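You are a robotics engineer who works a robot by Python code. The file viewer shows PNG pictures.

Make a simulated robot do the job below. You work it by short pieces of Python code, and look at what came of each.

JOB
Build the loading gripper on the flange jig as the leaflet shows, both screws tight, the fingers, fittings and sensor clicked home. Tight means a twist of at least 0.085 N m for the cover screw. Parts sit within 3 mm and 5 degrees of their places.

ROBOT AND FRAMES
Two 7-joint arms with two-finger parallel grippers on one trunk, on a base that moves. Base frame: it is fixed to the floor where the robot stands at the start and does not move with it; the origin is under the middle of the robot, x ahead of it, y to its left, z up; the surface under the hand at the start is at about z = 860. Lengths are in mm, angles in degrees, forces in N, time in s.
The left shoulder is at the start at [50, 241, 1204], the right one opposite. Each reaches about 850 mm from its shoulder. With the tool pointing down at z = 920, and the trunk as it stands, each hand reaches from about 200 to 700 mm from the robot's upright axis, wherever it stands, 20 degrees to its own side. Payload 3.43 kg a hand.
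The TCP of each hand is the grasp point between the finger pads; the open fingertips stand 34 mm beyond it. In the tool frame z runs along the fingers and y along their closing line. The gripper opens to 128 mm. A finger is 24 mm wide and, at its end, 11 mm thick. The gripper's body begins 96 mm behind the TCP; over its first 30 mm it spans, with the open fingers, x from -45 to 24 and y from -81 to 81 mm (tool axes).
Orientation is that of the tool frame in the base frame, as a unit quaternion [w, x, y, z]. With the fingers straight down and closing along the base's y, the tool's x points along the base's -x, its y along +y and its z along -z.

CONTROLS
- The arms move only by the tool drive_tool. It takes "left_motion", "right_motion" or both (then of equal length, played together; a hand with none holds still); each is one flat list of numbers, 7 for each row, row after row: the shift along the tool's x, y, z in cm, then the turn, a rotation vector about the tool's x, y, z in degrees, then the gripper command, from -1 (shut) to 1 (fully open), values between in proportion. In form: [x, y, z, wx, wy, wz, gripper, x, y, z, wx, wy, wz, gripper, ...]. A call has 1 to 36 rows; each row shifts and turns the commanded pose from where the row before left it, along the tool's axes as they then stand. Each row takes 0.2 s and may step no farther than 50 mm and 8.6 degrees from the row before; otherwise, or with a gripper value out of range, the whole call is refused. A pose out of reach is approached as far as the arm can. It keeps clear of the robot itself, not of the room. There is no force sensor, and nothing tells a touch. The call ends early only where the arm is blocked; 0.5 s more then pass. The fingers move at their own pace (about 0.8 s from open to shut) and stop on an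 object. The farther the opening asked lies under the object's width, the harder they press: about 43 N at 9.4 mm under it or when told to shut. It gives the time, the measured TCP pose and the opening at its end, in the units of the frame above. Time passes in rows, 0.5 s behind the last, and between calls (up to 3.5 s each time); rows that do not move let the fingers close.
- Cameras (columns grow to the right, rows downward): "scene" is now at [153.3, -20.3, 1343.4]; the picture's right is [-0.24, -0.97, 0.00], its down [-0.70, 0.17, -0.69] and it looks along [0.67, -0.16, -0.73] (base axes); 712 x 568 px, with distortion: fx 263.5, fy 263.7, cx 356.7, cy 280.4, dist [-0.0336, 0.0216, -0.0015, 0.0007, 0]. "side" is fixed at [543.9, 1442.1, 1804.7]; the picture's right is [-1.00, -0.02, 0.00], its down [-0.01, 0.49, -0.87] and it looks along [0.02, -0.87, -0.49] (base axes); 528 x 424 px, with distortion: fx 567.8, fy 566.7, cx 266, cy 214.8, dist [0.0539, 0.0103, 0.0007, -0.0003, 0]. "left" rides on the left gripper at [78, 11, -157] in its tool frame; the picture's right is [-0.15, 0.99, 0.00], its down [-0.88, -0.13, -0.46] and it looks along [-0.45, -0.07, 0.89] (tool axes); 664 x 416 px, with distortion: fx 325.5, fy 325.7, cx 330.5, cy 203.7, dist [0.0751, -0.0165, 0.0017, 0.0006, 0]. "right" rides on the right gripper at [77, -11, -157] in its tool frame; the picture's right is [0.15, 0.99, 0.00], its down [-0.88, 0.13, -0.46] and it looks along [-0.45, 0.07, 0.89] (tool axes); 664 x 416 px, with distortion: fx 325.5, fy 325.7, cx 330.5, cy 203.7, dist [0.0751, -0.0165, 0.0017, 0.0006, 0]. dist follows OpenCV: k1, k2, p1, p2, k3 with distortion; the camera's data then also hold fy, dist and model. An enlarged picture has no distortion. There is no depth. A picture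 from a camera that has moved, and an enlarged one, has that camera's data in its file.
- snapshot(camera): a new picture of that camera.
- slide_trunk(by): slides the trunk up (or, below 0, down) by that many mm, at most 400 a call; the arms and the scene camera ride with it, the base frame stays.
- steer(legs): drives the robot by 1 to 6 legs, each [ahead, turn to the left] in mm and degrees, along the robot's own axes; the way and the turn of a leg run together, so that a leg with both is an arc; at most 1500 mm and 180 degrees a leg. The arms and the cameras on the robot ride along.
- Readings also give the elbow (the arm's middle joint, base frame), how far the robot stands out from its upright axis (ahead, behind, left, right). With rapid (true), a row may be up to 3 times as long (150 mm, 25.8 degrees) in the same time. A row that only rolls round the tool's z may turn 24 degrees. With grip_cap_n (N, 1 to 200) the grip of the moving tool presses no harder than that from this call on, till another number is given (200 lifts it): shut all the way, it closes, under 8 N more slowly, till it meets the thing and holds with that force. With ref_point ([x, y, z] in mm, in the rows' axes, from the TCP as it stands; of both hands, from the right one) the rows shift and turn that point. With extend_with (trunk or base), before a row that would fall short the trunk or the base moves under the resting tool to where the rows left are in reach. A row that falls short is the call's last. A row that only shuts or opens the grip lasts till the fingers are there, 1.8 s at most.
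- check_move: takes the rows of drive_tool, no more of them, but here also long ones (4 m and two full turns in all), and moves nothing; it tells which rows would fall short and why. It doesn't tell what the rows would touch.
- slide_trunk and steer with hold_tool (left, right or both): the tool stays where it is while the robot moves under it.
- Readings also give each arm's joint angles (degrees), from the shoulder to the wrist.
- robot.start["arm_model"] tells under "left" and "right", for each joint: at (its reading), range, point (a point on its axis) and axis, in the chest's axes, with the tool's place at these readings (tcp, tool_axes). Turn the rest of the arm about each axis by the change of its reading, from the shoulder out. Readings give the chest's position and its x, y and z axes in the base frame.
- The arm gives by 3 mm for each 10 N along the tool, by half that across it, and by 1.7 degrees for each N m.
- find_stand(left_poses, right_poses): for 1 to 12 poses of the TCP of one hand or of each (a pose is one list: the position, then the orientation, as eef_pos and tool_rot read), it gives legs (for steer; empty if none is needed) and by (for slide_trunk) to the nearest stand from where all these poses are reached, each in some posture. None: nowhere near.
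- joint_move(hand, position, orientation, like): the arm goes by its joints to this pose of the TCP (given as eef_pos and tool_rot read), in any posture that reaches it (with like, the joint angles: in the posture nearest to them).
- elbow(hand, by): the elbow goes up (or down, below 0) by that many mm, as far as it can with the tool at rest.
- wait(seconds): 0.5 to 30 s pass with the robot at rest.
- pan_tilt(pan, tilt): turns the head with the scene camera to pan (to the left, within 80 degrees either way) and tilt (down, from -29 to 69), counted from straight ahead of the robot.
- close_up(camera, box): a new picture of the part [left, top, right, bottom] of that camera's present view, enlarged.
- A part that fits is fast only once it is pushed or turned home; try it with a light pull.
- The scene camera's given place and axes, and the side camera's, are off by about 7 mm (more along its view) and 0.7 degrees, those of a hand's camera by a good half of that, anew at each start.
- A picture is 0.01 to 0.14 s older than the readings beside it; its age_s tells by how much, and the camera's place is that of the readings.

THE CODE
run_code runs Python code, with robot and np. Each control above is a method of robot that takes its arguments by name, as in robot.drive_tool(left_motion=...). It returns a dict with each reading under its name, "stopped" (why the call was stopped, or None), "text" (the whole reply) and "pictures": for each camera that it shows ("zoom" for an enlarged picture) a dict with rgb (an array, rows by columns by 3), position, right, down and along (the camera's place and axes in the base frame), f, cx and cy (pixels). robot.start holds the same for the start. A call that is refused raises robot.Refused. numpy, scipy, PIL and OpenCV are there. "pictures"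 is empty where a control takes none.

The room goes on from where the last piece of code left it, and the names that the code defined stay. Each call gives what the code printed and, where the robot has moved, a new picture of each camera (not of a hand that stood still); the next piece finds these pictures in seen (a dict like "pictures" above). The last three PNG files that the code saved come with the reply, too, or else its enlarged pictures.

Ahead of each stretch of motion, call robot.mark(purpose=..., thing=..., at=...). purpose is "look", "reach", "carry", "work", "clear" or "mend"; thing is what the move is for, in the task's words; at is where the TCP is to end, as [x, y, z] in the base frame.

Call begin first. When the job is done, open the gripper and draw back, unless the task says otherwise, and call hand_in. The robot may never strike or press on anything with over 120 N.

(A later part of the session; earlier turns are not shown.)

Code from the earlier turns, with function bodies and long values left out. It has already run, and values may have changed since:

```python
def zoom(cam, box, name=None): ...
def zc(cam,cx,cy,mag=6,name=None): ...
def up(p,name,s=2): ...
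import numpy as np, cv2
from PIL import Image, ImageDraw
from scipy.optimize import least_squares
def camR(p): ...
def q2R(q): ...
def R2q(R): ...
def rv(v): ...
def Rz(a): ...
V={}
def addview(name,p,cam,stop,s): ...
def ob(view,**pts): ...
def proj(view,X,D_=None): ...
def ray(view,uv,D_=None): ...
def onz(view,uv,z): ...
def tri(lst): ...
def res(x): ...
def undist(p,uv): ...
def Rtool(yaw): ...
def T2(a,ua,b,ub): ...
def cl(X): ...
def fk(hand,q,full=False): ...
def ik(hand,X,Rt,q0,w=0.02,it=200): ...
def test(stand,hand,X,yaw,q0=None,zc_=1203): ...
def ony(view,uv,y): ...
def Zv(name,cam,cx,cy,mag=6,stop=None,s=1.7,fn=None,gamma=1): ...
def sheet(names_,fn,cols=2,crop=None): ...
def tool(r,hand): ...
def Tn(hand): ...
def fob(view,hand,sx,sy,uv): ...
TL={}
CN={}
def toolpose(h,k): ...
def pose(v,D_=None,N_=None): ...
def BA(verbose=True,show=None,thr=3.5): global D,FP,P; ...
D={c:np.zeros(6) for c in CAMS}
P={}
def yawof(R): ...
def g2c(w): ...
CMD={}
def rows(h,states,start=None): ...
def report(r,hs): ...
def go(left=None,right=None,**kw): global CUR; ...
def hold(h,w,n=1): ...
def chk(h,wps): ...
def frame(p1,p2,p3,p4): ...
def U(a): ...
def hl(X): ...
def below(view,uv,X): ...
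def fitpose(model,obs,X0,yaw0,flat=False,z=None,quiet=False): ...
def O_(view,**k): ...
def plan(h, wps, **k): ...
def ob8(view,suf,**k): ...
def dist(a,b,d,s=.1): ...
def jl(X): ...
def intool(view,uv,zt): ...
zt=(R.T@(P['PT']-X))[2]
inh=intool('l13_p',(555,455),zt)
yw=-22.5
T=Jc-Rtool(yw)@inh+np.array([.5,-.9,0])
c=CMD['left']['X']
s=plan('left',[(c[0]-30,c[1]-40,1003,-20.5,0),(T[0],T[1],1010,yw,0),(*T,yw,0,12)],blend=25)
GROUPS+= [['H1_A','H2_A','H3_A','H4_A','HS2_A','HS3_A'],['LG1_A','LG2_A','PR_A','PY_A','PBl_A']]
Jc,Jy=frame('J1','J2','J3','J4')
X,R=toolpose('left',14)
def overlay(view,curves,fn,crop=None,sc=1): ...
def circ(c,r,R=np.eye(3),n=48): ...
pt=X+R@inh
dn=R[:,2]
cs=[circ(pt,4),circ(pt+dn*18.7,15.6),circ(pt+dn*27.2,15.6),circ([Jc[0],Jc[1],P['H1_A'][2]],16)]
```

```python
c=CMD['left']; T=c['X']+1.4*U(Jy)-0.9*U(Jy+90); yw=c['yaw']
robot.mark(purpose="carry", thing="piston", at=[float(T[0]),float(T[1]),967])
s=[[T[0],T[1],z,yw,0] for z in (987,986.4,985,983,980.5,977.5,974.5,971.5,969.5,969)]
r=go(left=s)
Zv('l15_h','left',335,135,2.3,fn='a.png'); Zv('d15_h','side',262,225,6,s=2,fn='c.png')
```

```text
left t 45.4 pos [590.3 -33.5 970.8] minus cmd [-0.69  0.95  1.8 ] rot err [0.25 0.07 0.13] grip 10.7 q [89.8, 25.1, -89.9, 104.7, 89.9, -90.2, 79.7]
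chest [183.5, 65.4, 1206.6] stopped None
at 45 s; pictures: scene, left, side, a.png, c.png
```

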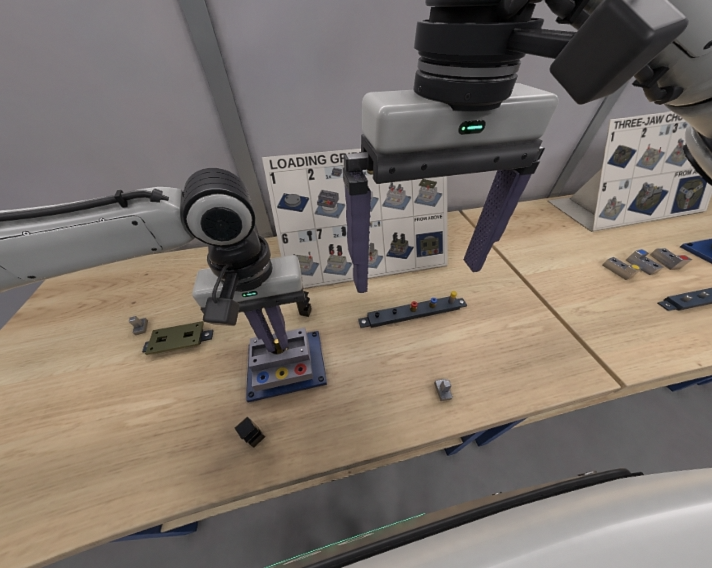

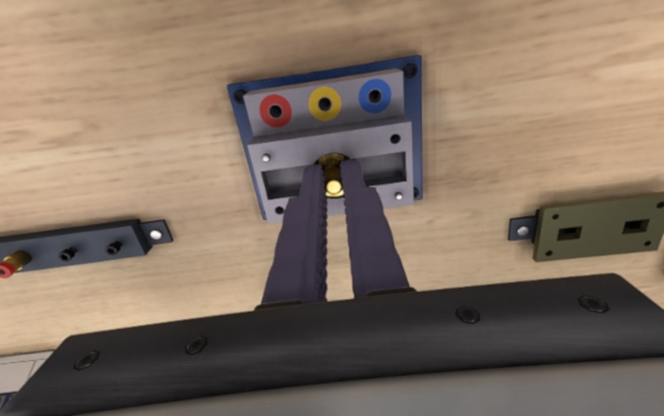

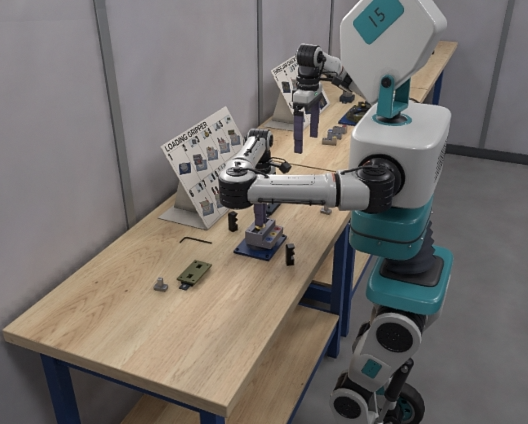

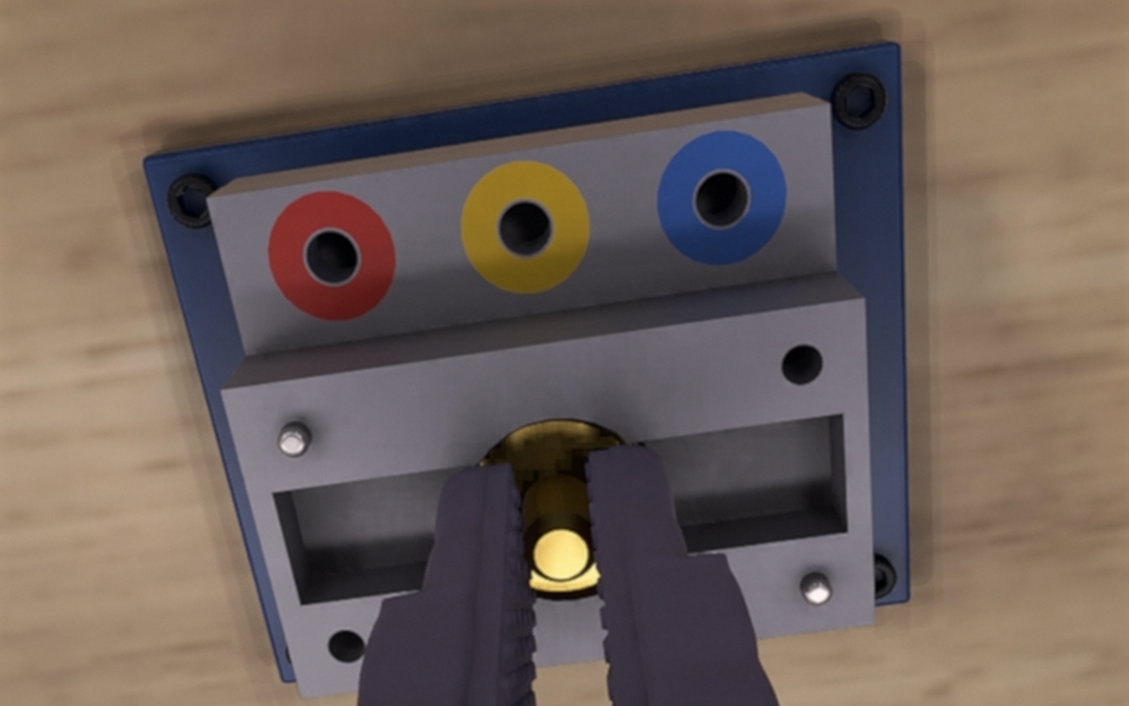

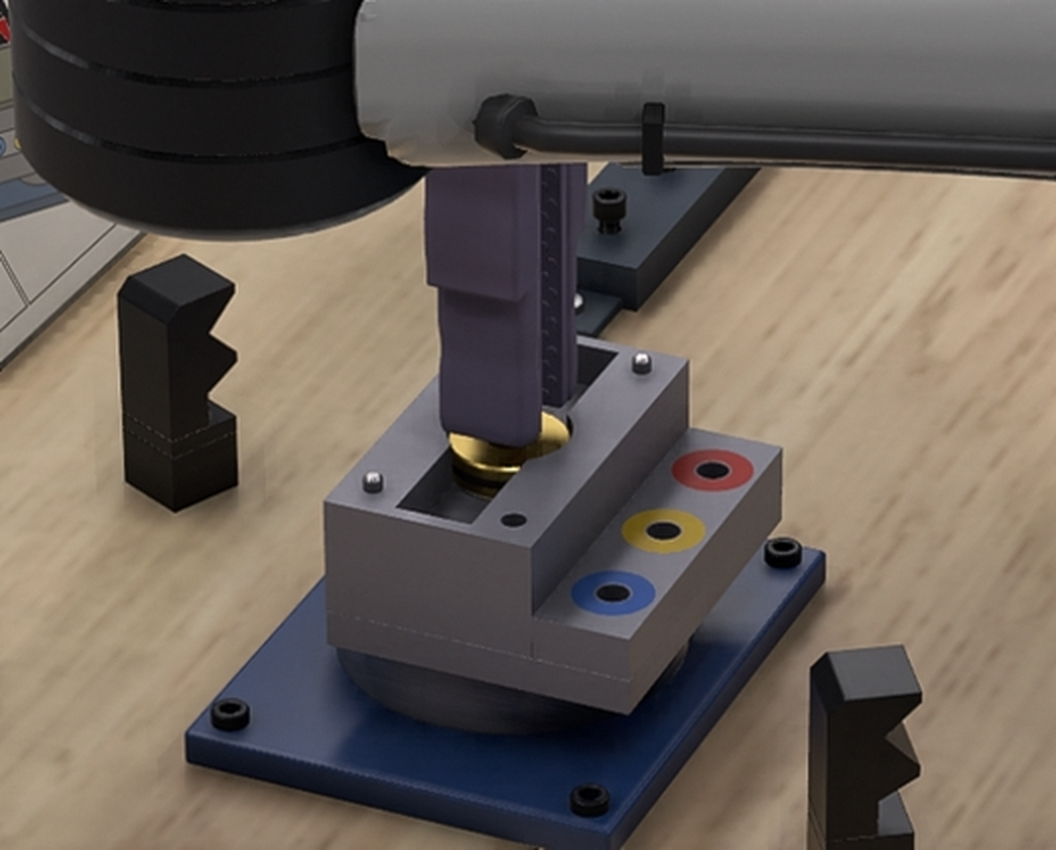

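```python
c=CMD['left']; T=c['X']
r=go(left=[[T[0],T[1],z,c['yaw'],0] for z in (967.5,966.2,965.4)])
Zv('d16_h','side',262,225,6,s=2,fn='c.png')
```

```text
left t 46.1 pos [590.4 -32.3 966.7] minus cmd [-0.59  2.15  1.3 ] rot err [0.13 0.09 0.13] grip 11.0 q [89.4, 25.2, -90.2, 104.8, 89.4, -89.8, 79.7]
chest [183.7, 65.2, 1206.5] stopped None
at 46 s; pictures: scene, left, side, c.png
```

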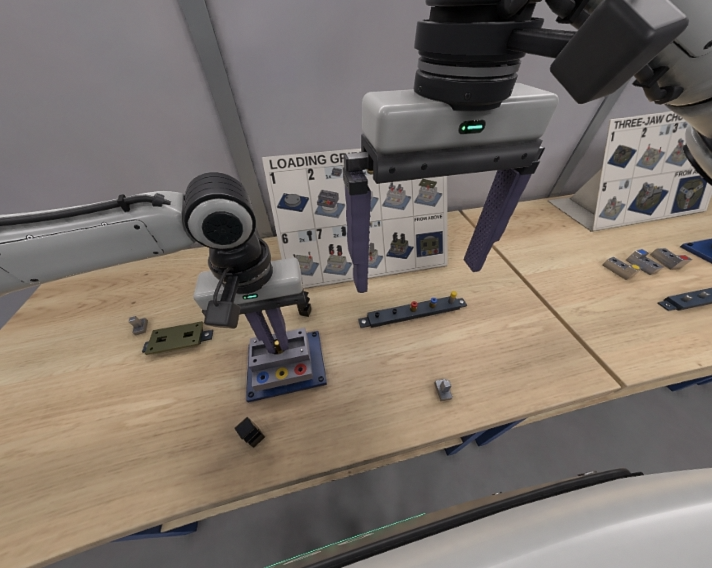

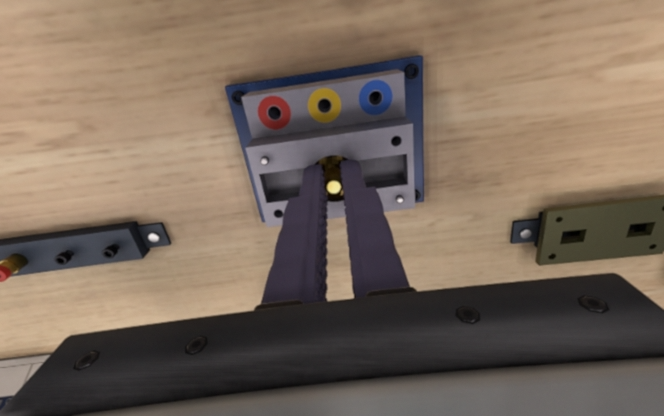

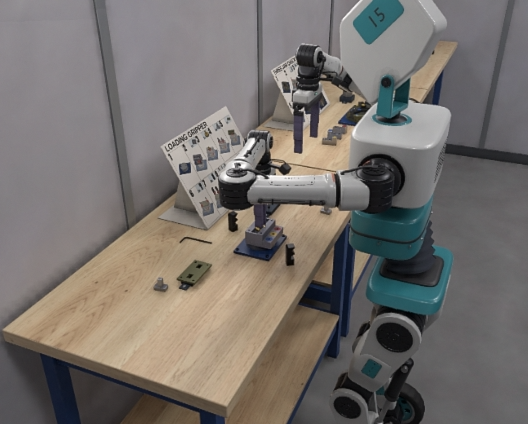

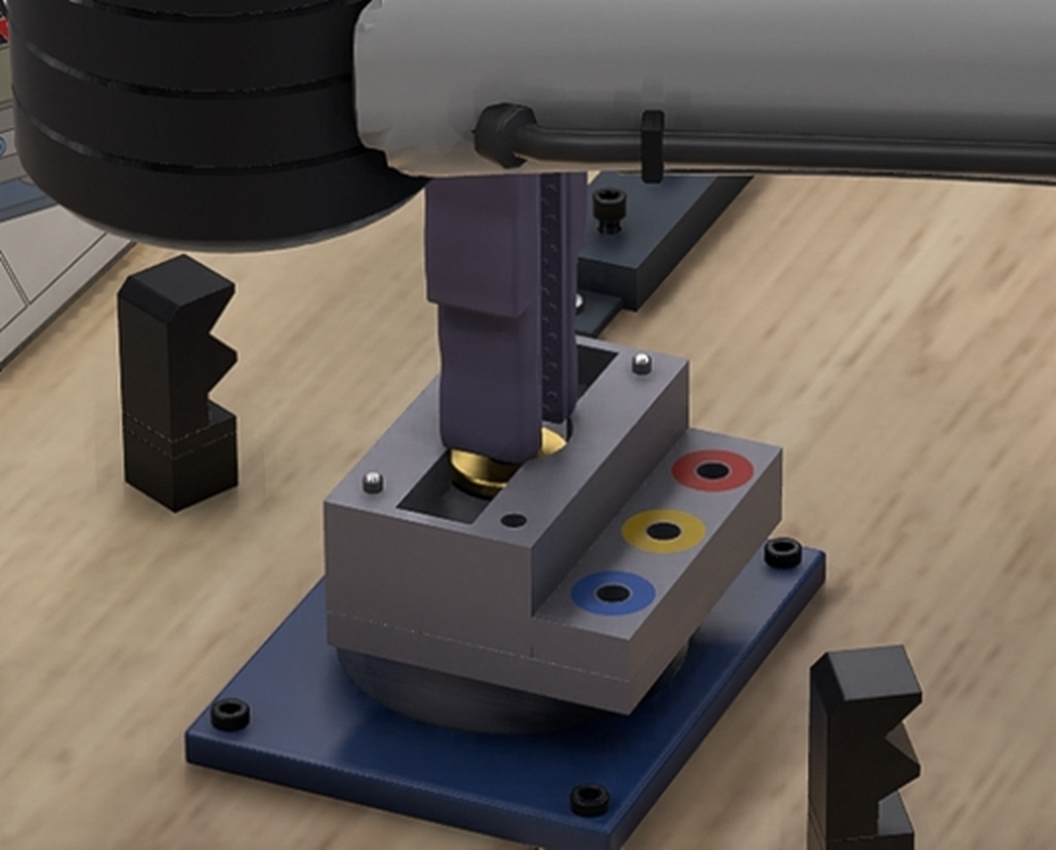

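```python
robot.mark(purpose="clear", thing="piston", at=[float(x) for x in CMD['left']['X']])
r=go(left=hold('left',32))
Zv('l17_h','left',335,150,2.3,fn='a.png'); Zv('s17_h','scene',283,352,6,fn='b.png')
```

```text
left t 46.9 pos [589.9 -32.1 966.2] minus cmd [-1.09  2.35  0.8 ] rot err [ 0.09 -0.13 -0.34] grip 31.5 q [89.4, 25.4, -90.2, 104.9, 89.3, -89.8, 79.2]
chest [183.5, 65.4, 1206.5] stopped None
at 47 s; pictures: scene, left, side, a.png, b.png
```

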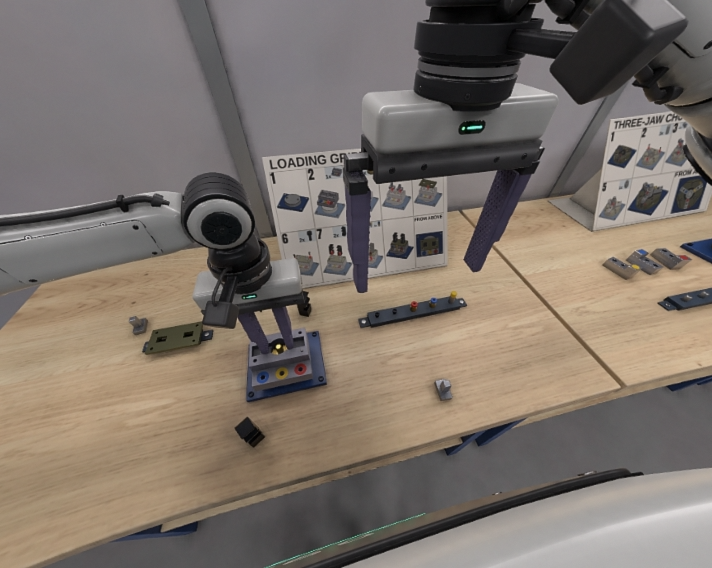

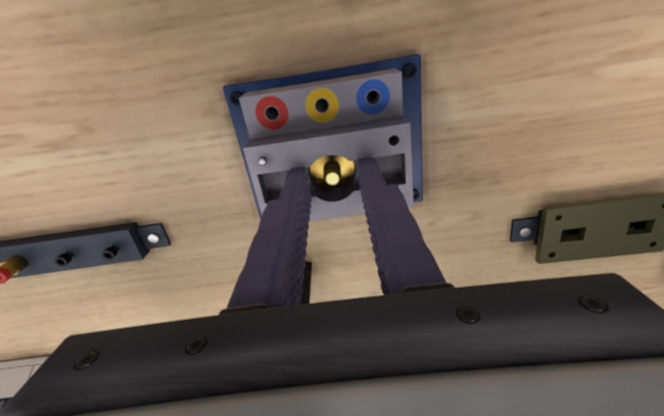

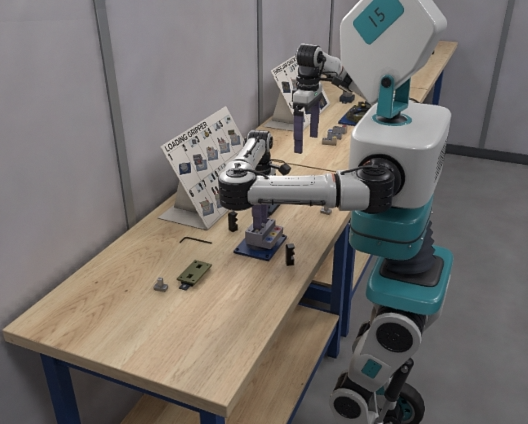

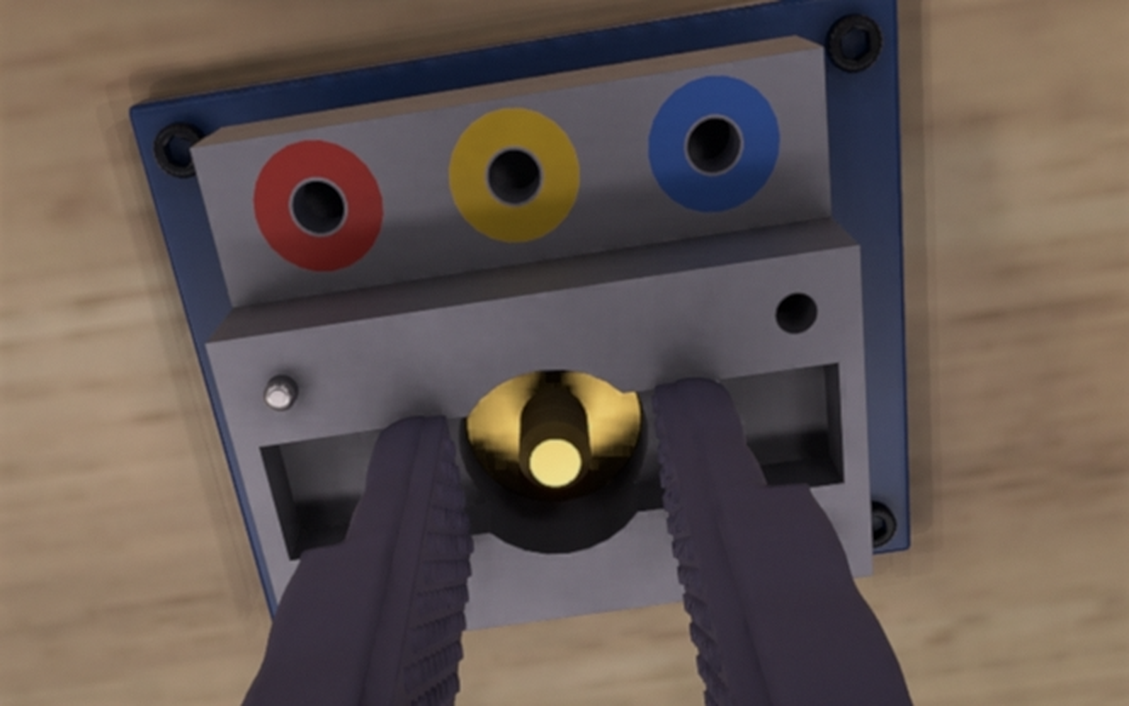

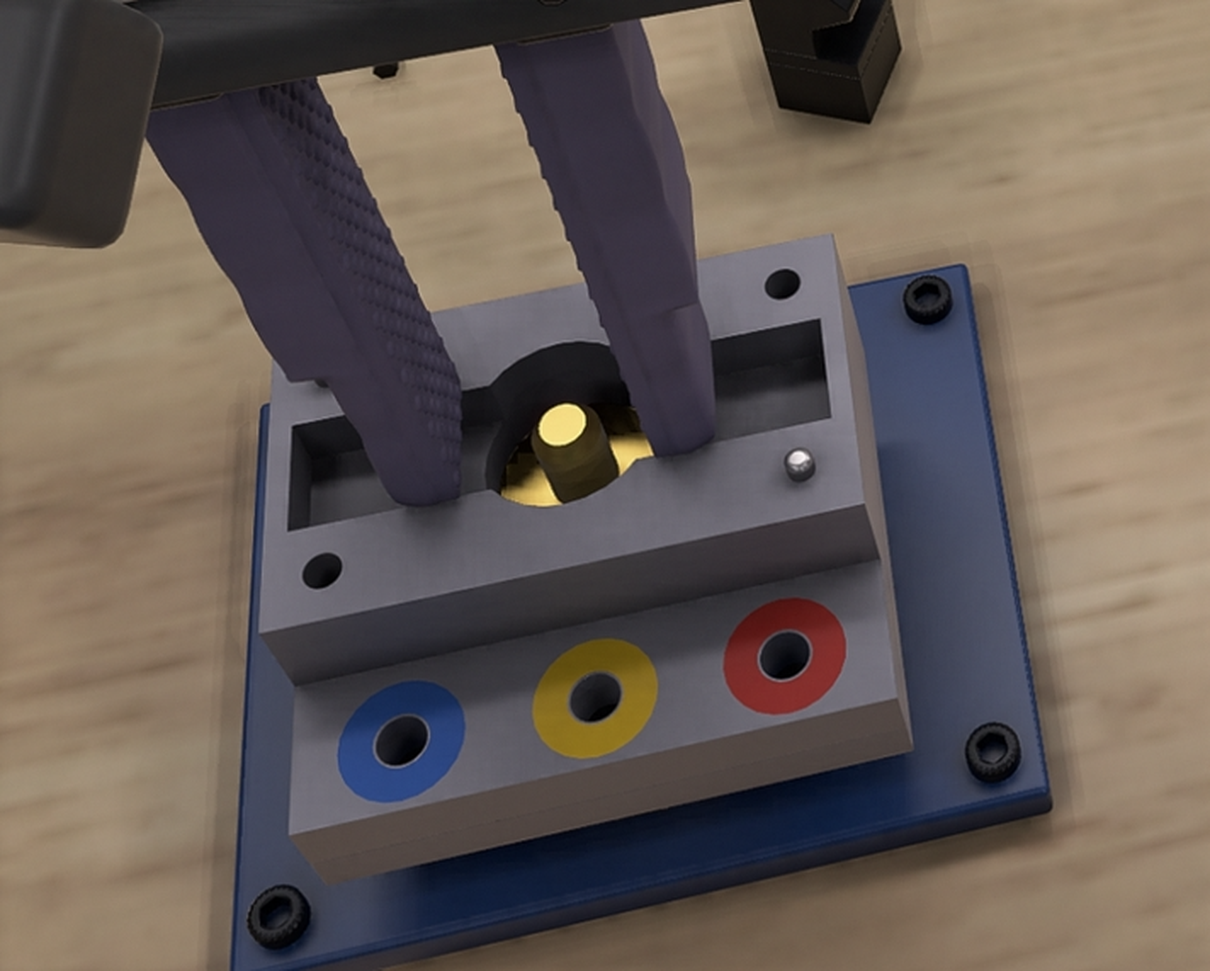

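```python
def loc(obs,quiet=False):
    """refine this stop's pose of one camera from known points; obs=[(view,name or xyz,uv)]"""
    v=V[obs[0][0]]; c=v['cam']; k=v['stop']
    def put(x):
        if c=='scene': CN[k]=x
        else: TL[(c,k)]=x
    def f(x):
        put(x); r=[(proj(w,P[n] if isinstance(n,str) else n)-np.array(uv))/1.2 for w,n,uv in obs]
        return np.concatenate(r+[x/(np.array([1,1,1,.1,.1,.1]))])
    s=least_squares(f,np.zeros(6)); put(s.x)
    if not quiet: print('loc',c,k,s.x,'res',np.round(s.fun[:-6]*1.2,1))
def OA(view,**k): return [(view,n+'_A' if n+'_A' in P else n,uv) for n,uv in k.items()]
loc(OA('l17_h',H1=(206,344),H2=(860,245),H4=(872,574),HS2=(797,313),LG1=(191,147),LG2=(823,46),PR=(318,206),PY=(514,176),PBl=(714,144)))
loc(OA('s17_h',H1=(864,504),H2=(260,633),H3=(833,234),HS2=(322,570),HS3=(782,284),LG1=(898,698),LG2=(291,835),PR=(785,656),PY=(595,697),PBl=(402,741)))
print('piston top',jl(tri([('l17_h',(555,463)),('s17_h',(562,424))])), jl(below('s17_h',(562,424),Jc)), jl(below('l17_h',(555,463),Jc)))
# jaws
JM=dict(a=(16,10,10.5),b=(16,-10,10.5),c=(-16,10,10.5),d=(-16,-10,10.5))
for nm,l in dict(
  Ac=[('s_pis',(714,346)),('d_pis',(349,316)),('s1_cov',(380,541)),('r1_cov',(908,405))],
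  Ad=[('s_pis',(780,346)),('d_pis',(386,264)),('s1_cov',(459,518)),('r1_cov',(836,405))],
  Ab=[('s_pis',(813,283)),('d_pis',(249,243)),('s1_cov',(480,425)),('r1_cov',(791,501))],
  Acb=[('s_pis',(724,373)),('d_pis',(351,350)),('s1_cov',(403,558))],
  Ba=[('r_jaw',(544,510)),('s_rack',(493,757)),('d_rack',(831,543)),('s1_rack',(797,865))],
  Bb=[('r_jaw',(412,421)),('d_rack',(861,517)),('s1_rack',(884,852))],
  Bc=[('r_jaw',(674,296)),('d_rack',(940,569))],
  Bd=[('r_jaw',(540,205)),('d_rack',(969,543))]).items():
    X=tri(l); P['jaw'+nm]=X; print(nm,X,[np.round(proj(v,X)-u,1).tolist() for v,u in l])
for a,b in (('Ac','Ad'),('Ad','Ab'),('Ba','Bb'),('Ba','Bc'),('Bb','Bd'),('Bc','Bd')):
    d=P['jaw'+b]-P['jaw'+a]; print(a,b,np.linalg.norm(d),np.degrees(np.arctan2(d[1],d[0])))
print(P['JAt'],(P['jawAc']+P['jawAb'])/2,P['JBt'],(P['jawBa']+P['jawBd']+P['jawBb']+P['jawBc'])/4)
```

```text
loc left 17 [ 0.48  0.09 -0.4  -0.02 -0.02  0.02] res [ 0.2 -0.7 -0.5 -0.4  0.5  0.1  0.5  0.3 -0.7  0.5 -0.9  0.4  0.4 -0.1  0.3  0.   0.4 -0.1]
loc scene 17 [ 0.02 -0.18  0.03 -0.   -0.01 -0.01] res [ 0.2 -0.5 -0.6  0.2 -0.8  0.2  0.2  0.3  0.8  0.7 -0.4 -0.4 -0.7 -0.2  0.4 -0.3  1.2  0.1 -0.2 -0.1]
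piston top [ -0.21   0.03 930.84] [ -0.04   0.13 930.5 ] [ -0.    -0.02 930.44]
Ac [841.95 205.1  870.15] [[-0.1, 1.4], [-0.1, -0.5], [-1.1, -1.9], [-0.6, -0.9]]
Ad [836.86 185.66 870.42] [[-2.5, 1.3], [-0.3, -1.0], [1.3, -2.0], [-1.3, -0.8]]
Ab [869.69 177.56 870.13] [[-1.0, 0.2], [-0.4, -1.1], [-1.2, -0.3], [-2.5, -1.1]]
Acb [842.16 205.11 860.16] [[1.4, -0.5], [1.0, 1.2], [-1.7, -0.2]]
Ba [ 393.34 -239.65  870.44] [[-1.0, -1.2], [-0.6, -1.6], [1.3, 0.8], [-0.5, -0.7]]
Bb [ 384.24 -257.09  869.71] [[-0.7, -2.5], [-0.8, -0.6], [-1.0, 0.4]]
Bc [ 363.97 -224.02  871.05] [[-1.1, 3.2], [1.4, 0.5]]
Bd [ 354.91 -241.32  870.01] [[0.3, -1.0], [-0.4, -0.1]]
Ac Ad 20.092888176082948 -104.6563402719308
Ad Ab 33.8156385090422 -13.862084280029078
Ba Bb 19.687516472533616 -117.5689948898306
Ba Bc 33.282449817384745 151.98253751058684
Bb Bd 33.30231178269798 151.73704926076877
Bc Bd 19.55892004985421 -117.63561231216995
[855.81 190.73 895.1 ] [855.82 191.33 870.14] [ 374.32 -240.38  895.27] [ 374.11 -240.52  870.3 ]
at 47 s; pictures: none, as the robot has not moved
```

```python
JA=(P['JAt']+(P['jawAc']+P['jawAb'])/2)/2; JB=(P['JBt']+(P['jawBa']+P['jawBd']+P['jawBb']+P['jawBc'])/4)/2
TA=np.array([JA[0]-.8,JA[1]-.5,913]); TB=np.array([JB[0],JB[1],913])
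c=CMD['left']['X']; CMD['right']['w']=128.
sl=plan('left',[(c[0]+5,c[1]+5,990,-22.5,32,25),(TA[0],TA[1],975,-14.2,32),(*TA,-14.2,32,16)],blend=25,acc=10)
sr=plan('right',[(TB[0],TB[1],985,-28,32),(*TB,-28,32,16)],acc=10); print(len(sl),len(sr))
rw,_=rows('right',sr); t=robot.check_move(right_motion=[float(x) for x in rw.ravel()])['text']; print(t)
if t.startswith('every'):
    robot.mark(purpose="reach", thing="jaws", at=[float(x) for x in TA])
    r=go(left=sl,right=sr)
    Zv('l18_j','left',335,175,5,fn='a.png'); Zv('r18_j','right',335,175,5,fn='b.png')
```

```text
15 12
every row is in reach
left t 50.3 pos [855.8 192.3 913.8] minus cmd [0.78 1.77 0.8 ] rot err [ 0.01  0.11 -0.28] grip 31.7 q [86.6, 44.9, -93.5, 62.6, 90.7, -83.8, 25.8]
right t 50.3 pos [ 374.5 -239.6  915. ] minus cmd [0.28 0.85 2.  ] rot err [ 0.28  0.17 -0.13] grip 32.2 q [83.9, 60.2, -95.1, 139.3, -99.7, 85.5, -94.8]
chest [185.5, 65.9, 1196.7] stopped None
at 50 s; pictures: scene, right, left, side, a.png, b.png
```

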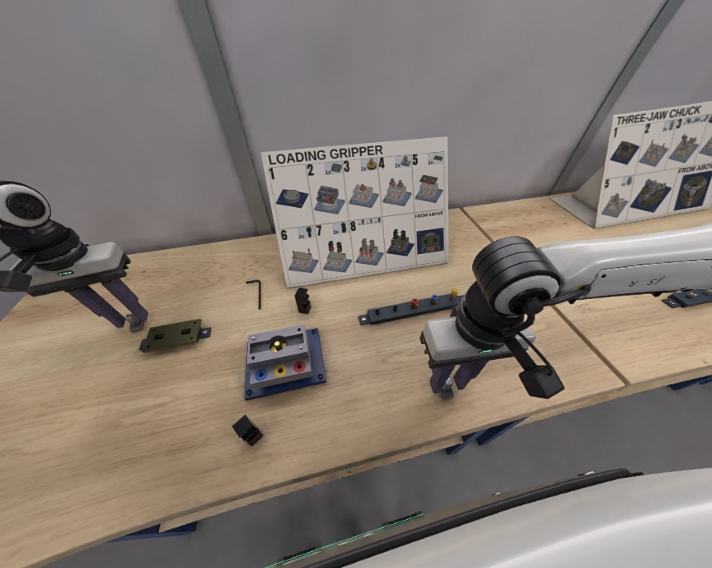

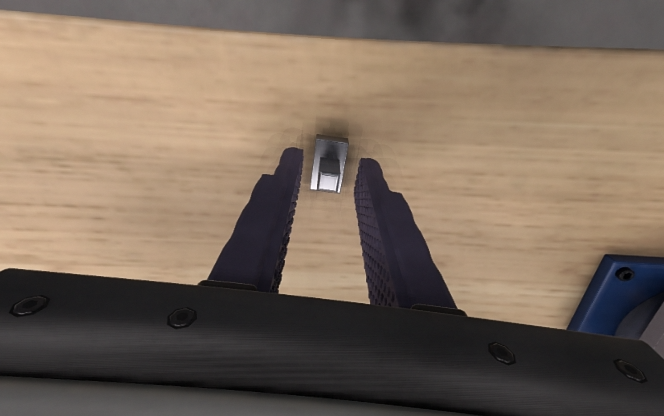

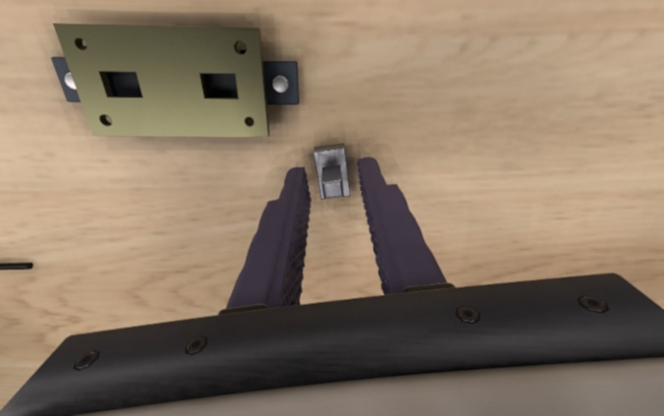

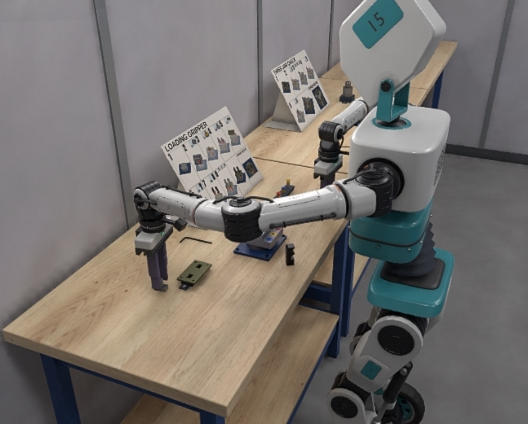

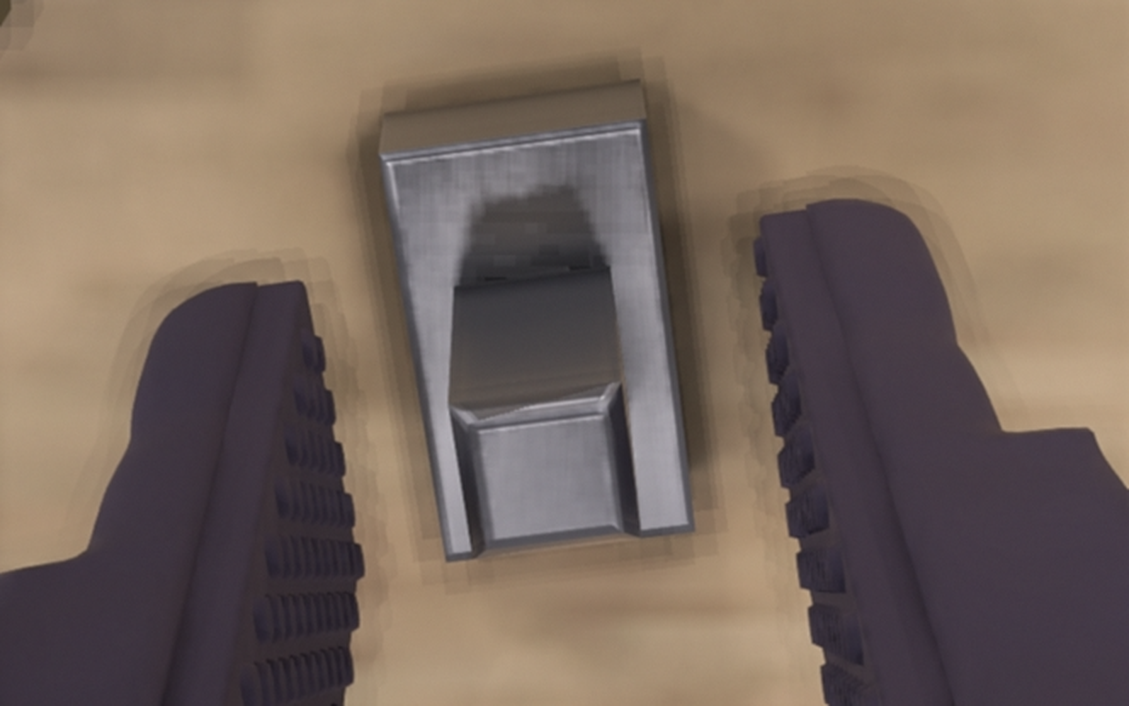

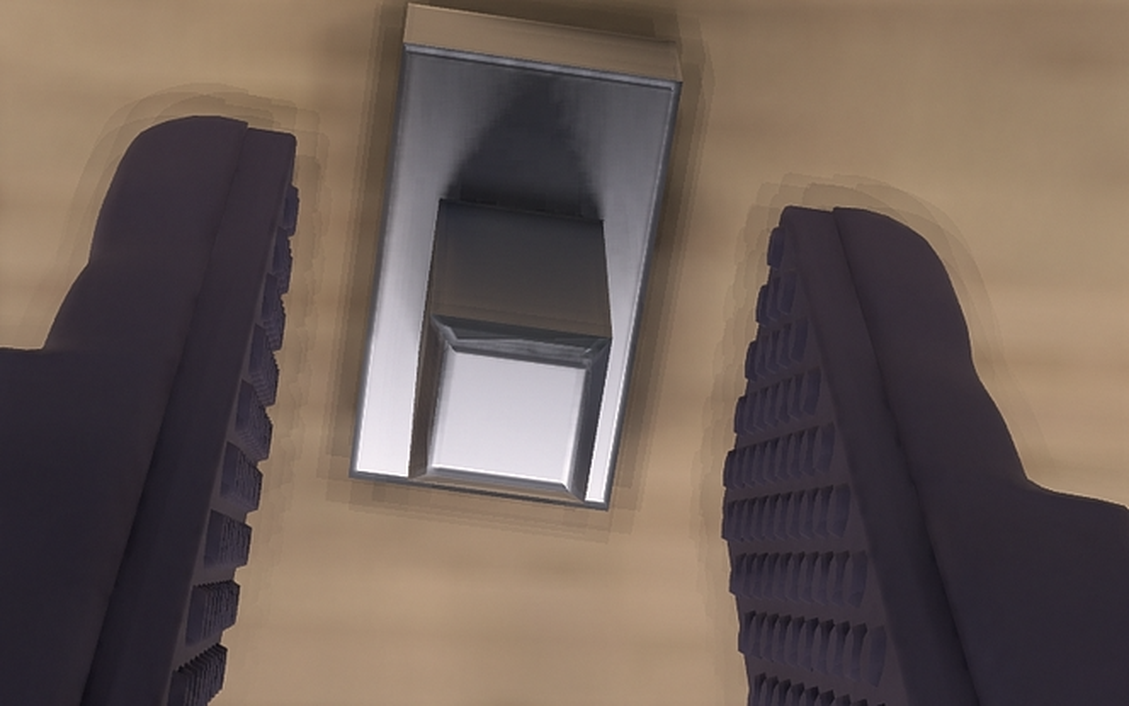

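```python
fob('r18_j','right',1,-1,(297,133)); fob('r18_j','right',1,1,(783,206))
ob('l18_j',JAt=(547,477)); ob('r18_j',JBt=(508,417))
Zv('l18_c','left',165,82,2.8,fn='c.png')
for v,pts,zt in (('l18_j',[(379,156),(646,120),(447,560),(694,531)],870.2),('r18_j',[(403,45),(682,81),(350,477),(608,510)],870.2)):
    h=V[v]['cam']; X,R=toolpose(h,18); Q=np.array([R.T@(onz(v,u,zt)-X) for u in pts]); print(h,Q.mean(0),Q.round(2).tolist())
robot.mark(purpose="reach", thing="jaws", at=[float(x) for x in TA])
r=go(left=hold('left',0),right=hold('right',0))
Zv('l19_j','left',335,175,5,fn='a.png'); Zv('r19_j','right',335,175,5,fn='b.png')
```

```text
left [ 0.08 -0.69 43.6 ] [[17.18, -10.58, 43.64], [17.01, 9.54, 43.63], [-16.75, -10.81, 43.57], [-17.12, 9.11, 43.56]]
right [-1.01 -0.35 44.79] [[15.89, -10.52, 44.85], [16.21, 9.58, 44.91], [-18.14, -10.24, 44.68], [-18.02, 9.78, 44.74]]
left t 51.0 pos [855.8 192.2 913.8] minus cmd [0.78 1.67 0.8 ] rot err [ 0.01  0.11 -0.28] grip 11.1 q [86.6, 44.9, -93.5, 62.6, 90.7, -83.8, 25.8]
right t 51.0 pos [ 374.4 -239.6  914.9] minus cmd [0.18 0.85 1.9 ] rot err [ 0.28  0.17 -0.13] grip 10.9 q [83.9, 60.2, -95.1, 139.3, -99.7, 85.5, -94.8]
chest [185.5, 65.8, 1196.6] stopped None
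at 51 s; pictures: scene, right, left, side, c.png, a.png, b.png
```

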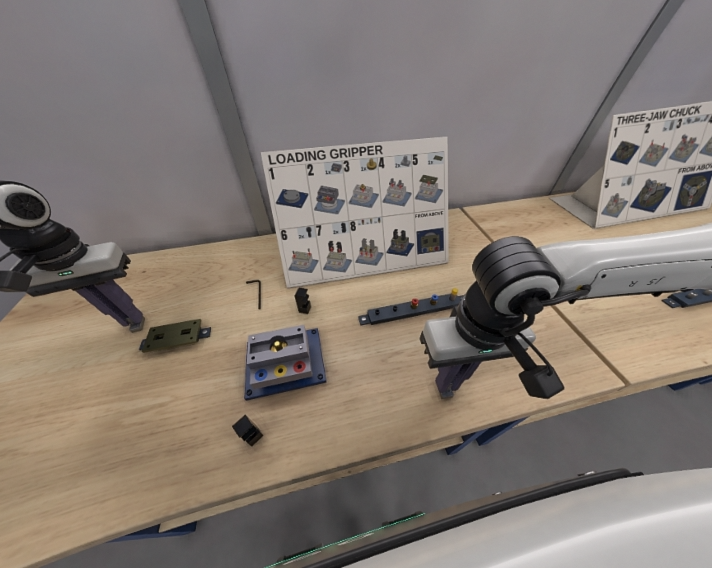

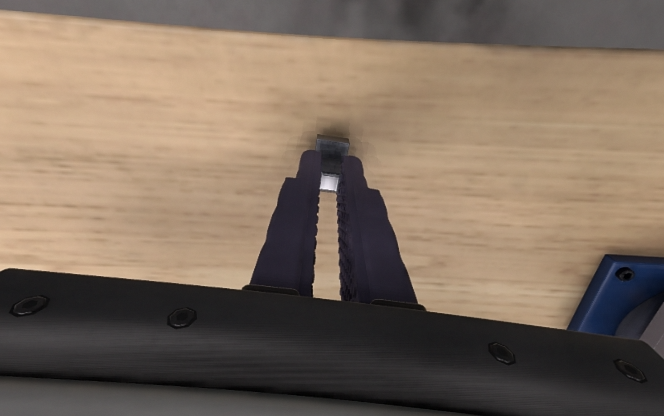

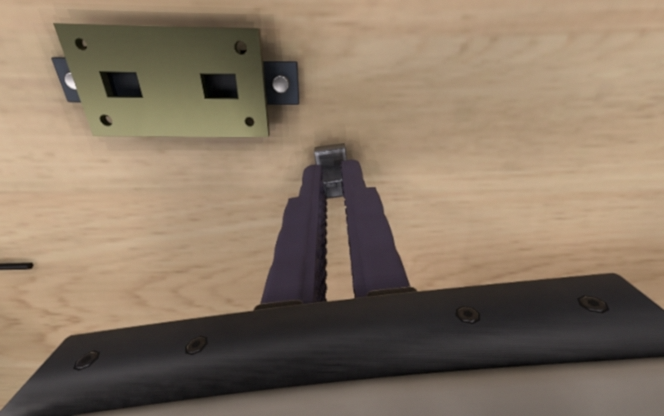

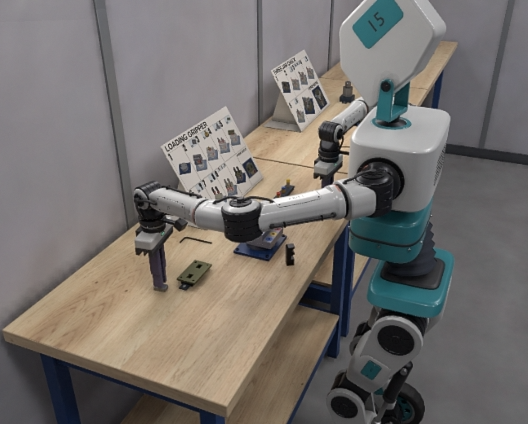

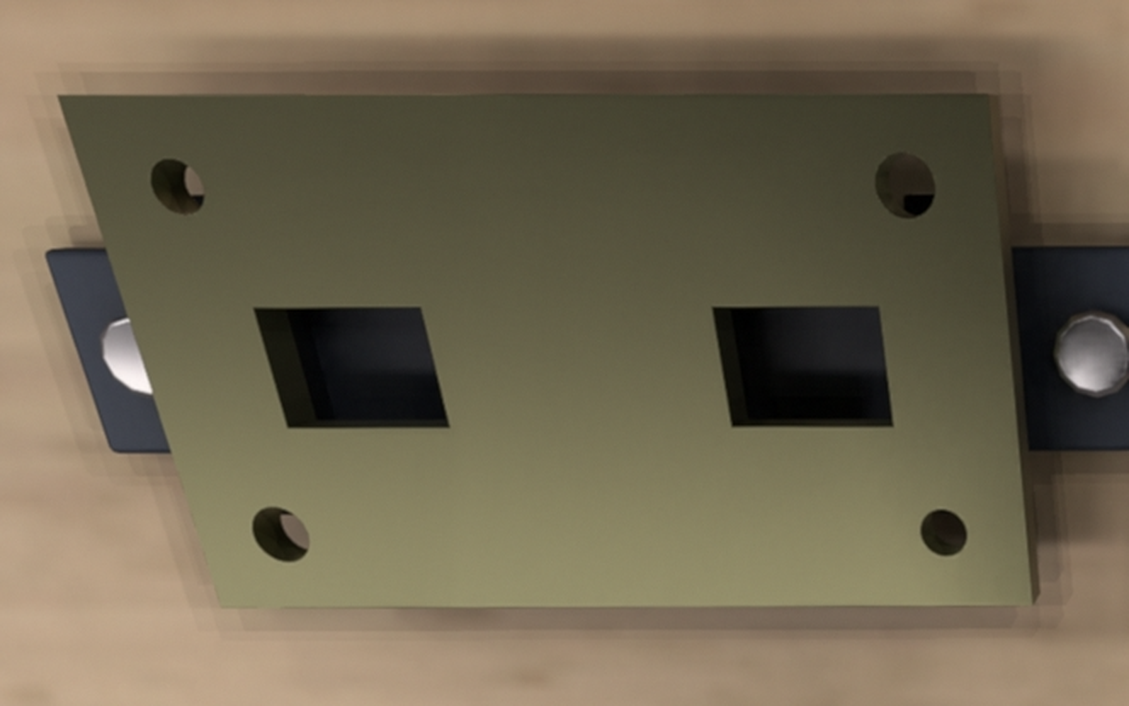

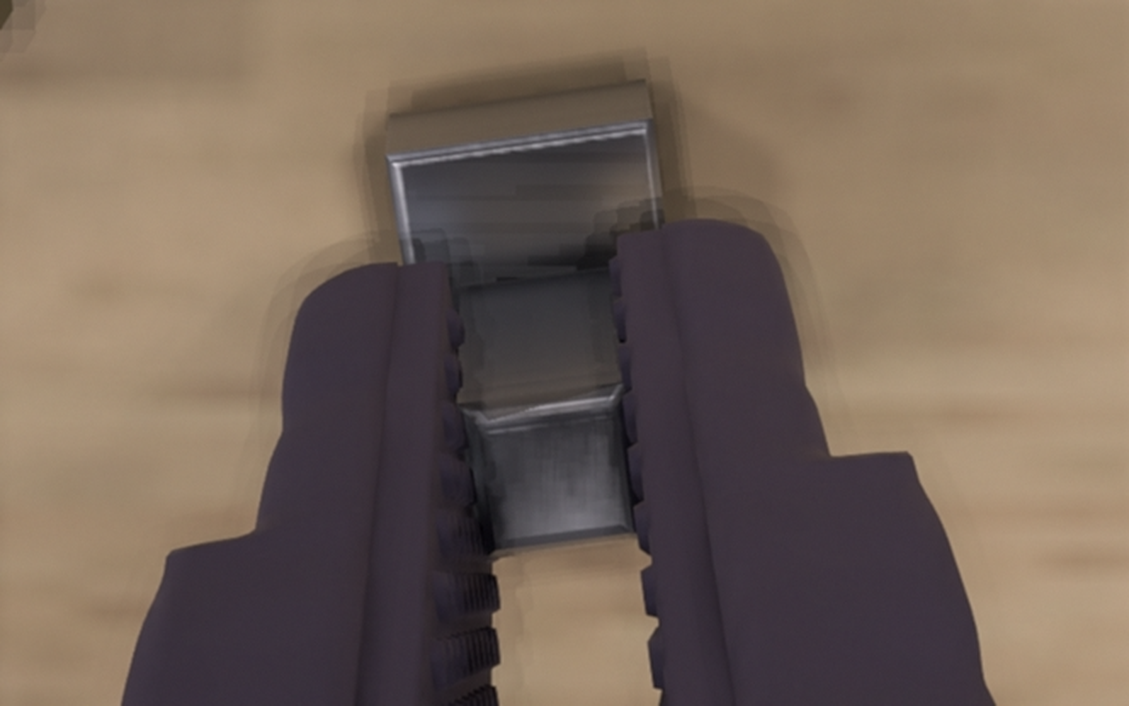

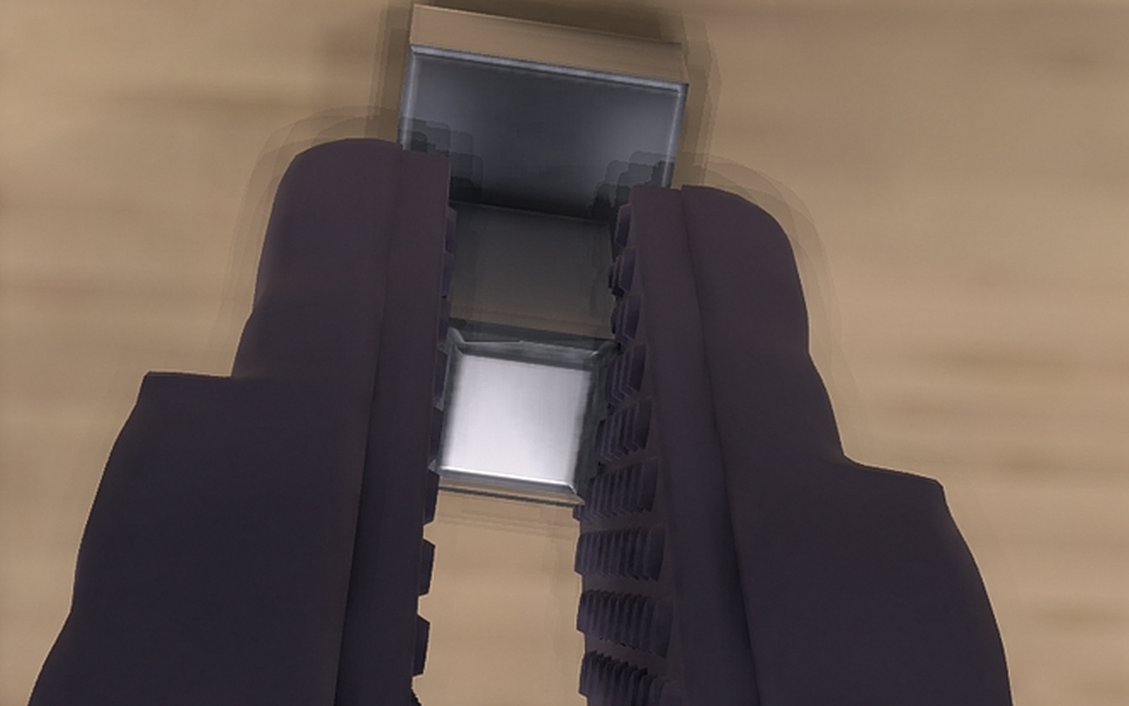

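```python
ob('l18_c',CV4=(60,95),CV3=(988,94),CV2=(221,606),CV1=(1033,604),CVn1=(178,186),CVn3=(905,185),CVn2=(281,534),CVn4=(943,532))
BA(verbose=False); Jc,Jy=frame('J1','J2','J3','J4'); Cc,Cy=frame('CV1','CV2','CV3','CV4'); print(Jc,Jy,Cc,Cy,D)
Cf=lambda X:np.array([(X-Cc)@U(Cy),(X-Cc)@U(Cy+90)])
print([Cf(onz('l18_c',u,Cc[2])).round(2).tolist() for u in [(254,308),(421,307),(287,428),(450,428),(712,307),(879,306),(732,426),(893,426),(875,185),(935,185),(920,532),(967,532)]])
INH={}
for v,v0,pts in (('l19_j','l18_j',[(386,156),(652,120)]),('r19_j','r18_j',[(410,45),(689,84)])):
    h=V[v]['cam']; X,R=toolpose(h,18); zt=X[2]-870.25; Q=np.array([intool(v,u,zt) for u in pts]); print(h,Q)
    INH[h]=np.array([Q[:,0].mean()-17,Q[:,1].mean(),zt+10.7])
print(INH)
def JW(n,t,z): return np.array([Jc[0],Jc[1],0])+n*U(Jy)+t*U(Jy+90)+[0,0,z]
yw=Jy-90; T=JW(0,25.8,931.1+5.5)-Rtool(yw)@INH['left']+np.array([.6,-1.2,0]); print(T)
c=CMD['left']['X']
robot.mark(purpose="carry", thing="jaw", at=[float(x) for x in T])
s=plan('left',[(c[0]-3,c[1]-3,1000,-17,0,25),(T[0],T[1],1015,yw,0),(*T,yw,0,8)],blend=22,acc=9,vend=2); print(len(s))
r=go(left=s)
Zv('l20_h','left',310,190,2.1,fn='a.png'); Zv('s20_h','scene',280,352,6,fn='b.png'); Zv('d20_h','side',262,225,6,s=2,fn='c.png')
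```

```text
[589.67 -32.33 872.54] -22.54255127996605 [771.28 130.73 876.85] -22.583480824322756 {'scene': array([-0.99,  2.1 , -1.54, -0.01, -0.44,  0.02]), 'side': array([ 0.69,  2.4 ,  2.79, -0.28,  0.14,  0.36]), 'left': array([-3.85, -0.84,  0.25,  0.42,  0.53,  0.06]), 'right': array([ 0.42,  1.98, 10.6 ,  0.07,  0.08, -0.06])}
[[-6.48, -35.54], [-6.55, -16.59], [6.7, -35.72], [6.75, -16.64], [-6.48, 16.44], [-6.55, 35.46], [6.61, 16.47], [6.65, 35.39], [-19.04, 36.64], [-19.03, 43.26], [19.07, 37.09], [19.08, 42.78]]
left [[ 17.34 -10.    42.81]
 [ 17.19   9.95  42.81]]
right [[ 16.04 -10.05  44.53]
 [ 16.17  10.04  44.53]]
{'left': array([ 0.26, -0.03, 53.51]), 'right': array([-0.9 , -0.  , 55.23])}
[600.08  -9.95 990.11]
21
left t 55.5 pos [602.2  -7.3 987.3] minus cmd [ 2.12  2.65 -2.81] rot err [ 0.1   0.06 -0.14] grip 11.0 q [92.1, 30.2, -88.9, 107.4, 92.4, -91.6, -12.9]
chest [184.6, 65.9, 1204.4] stopped None
at 56 s; pictures: scene, left, side, a.png, b.png, c.png
```

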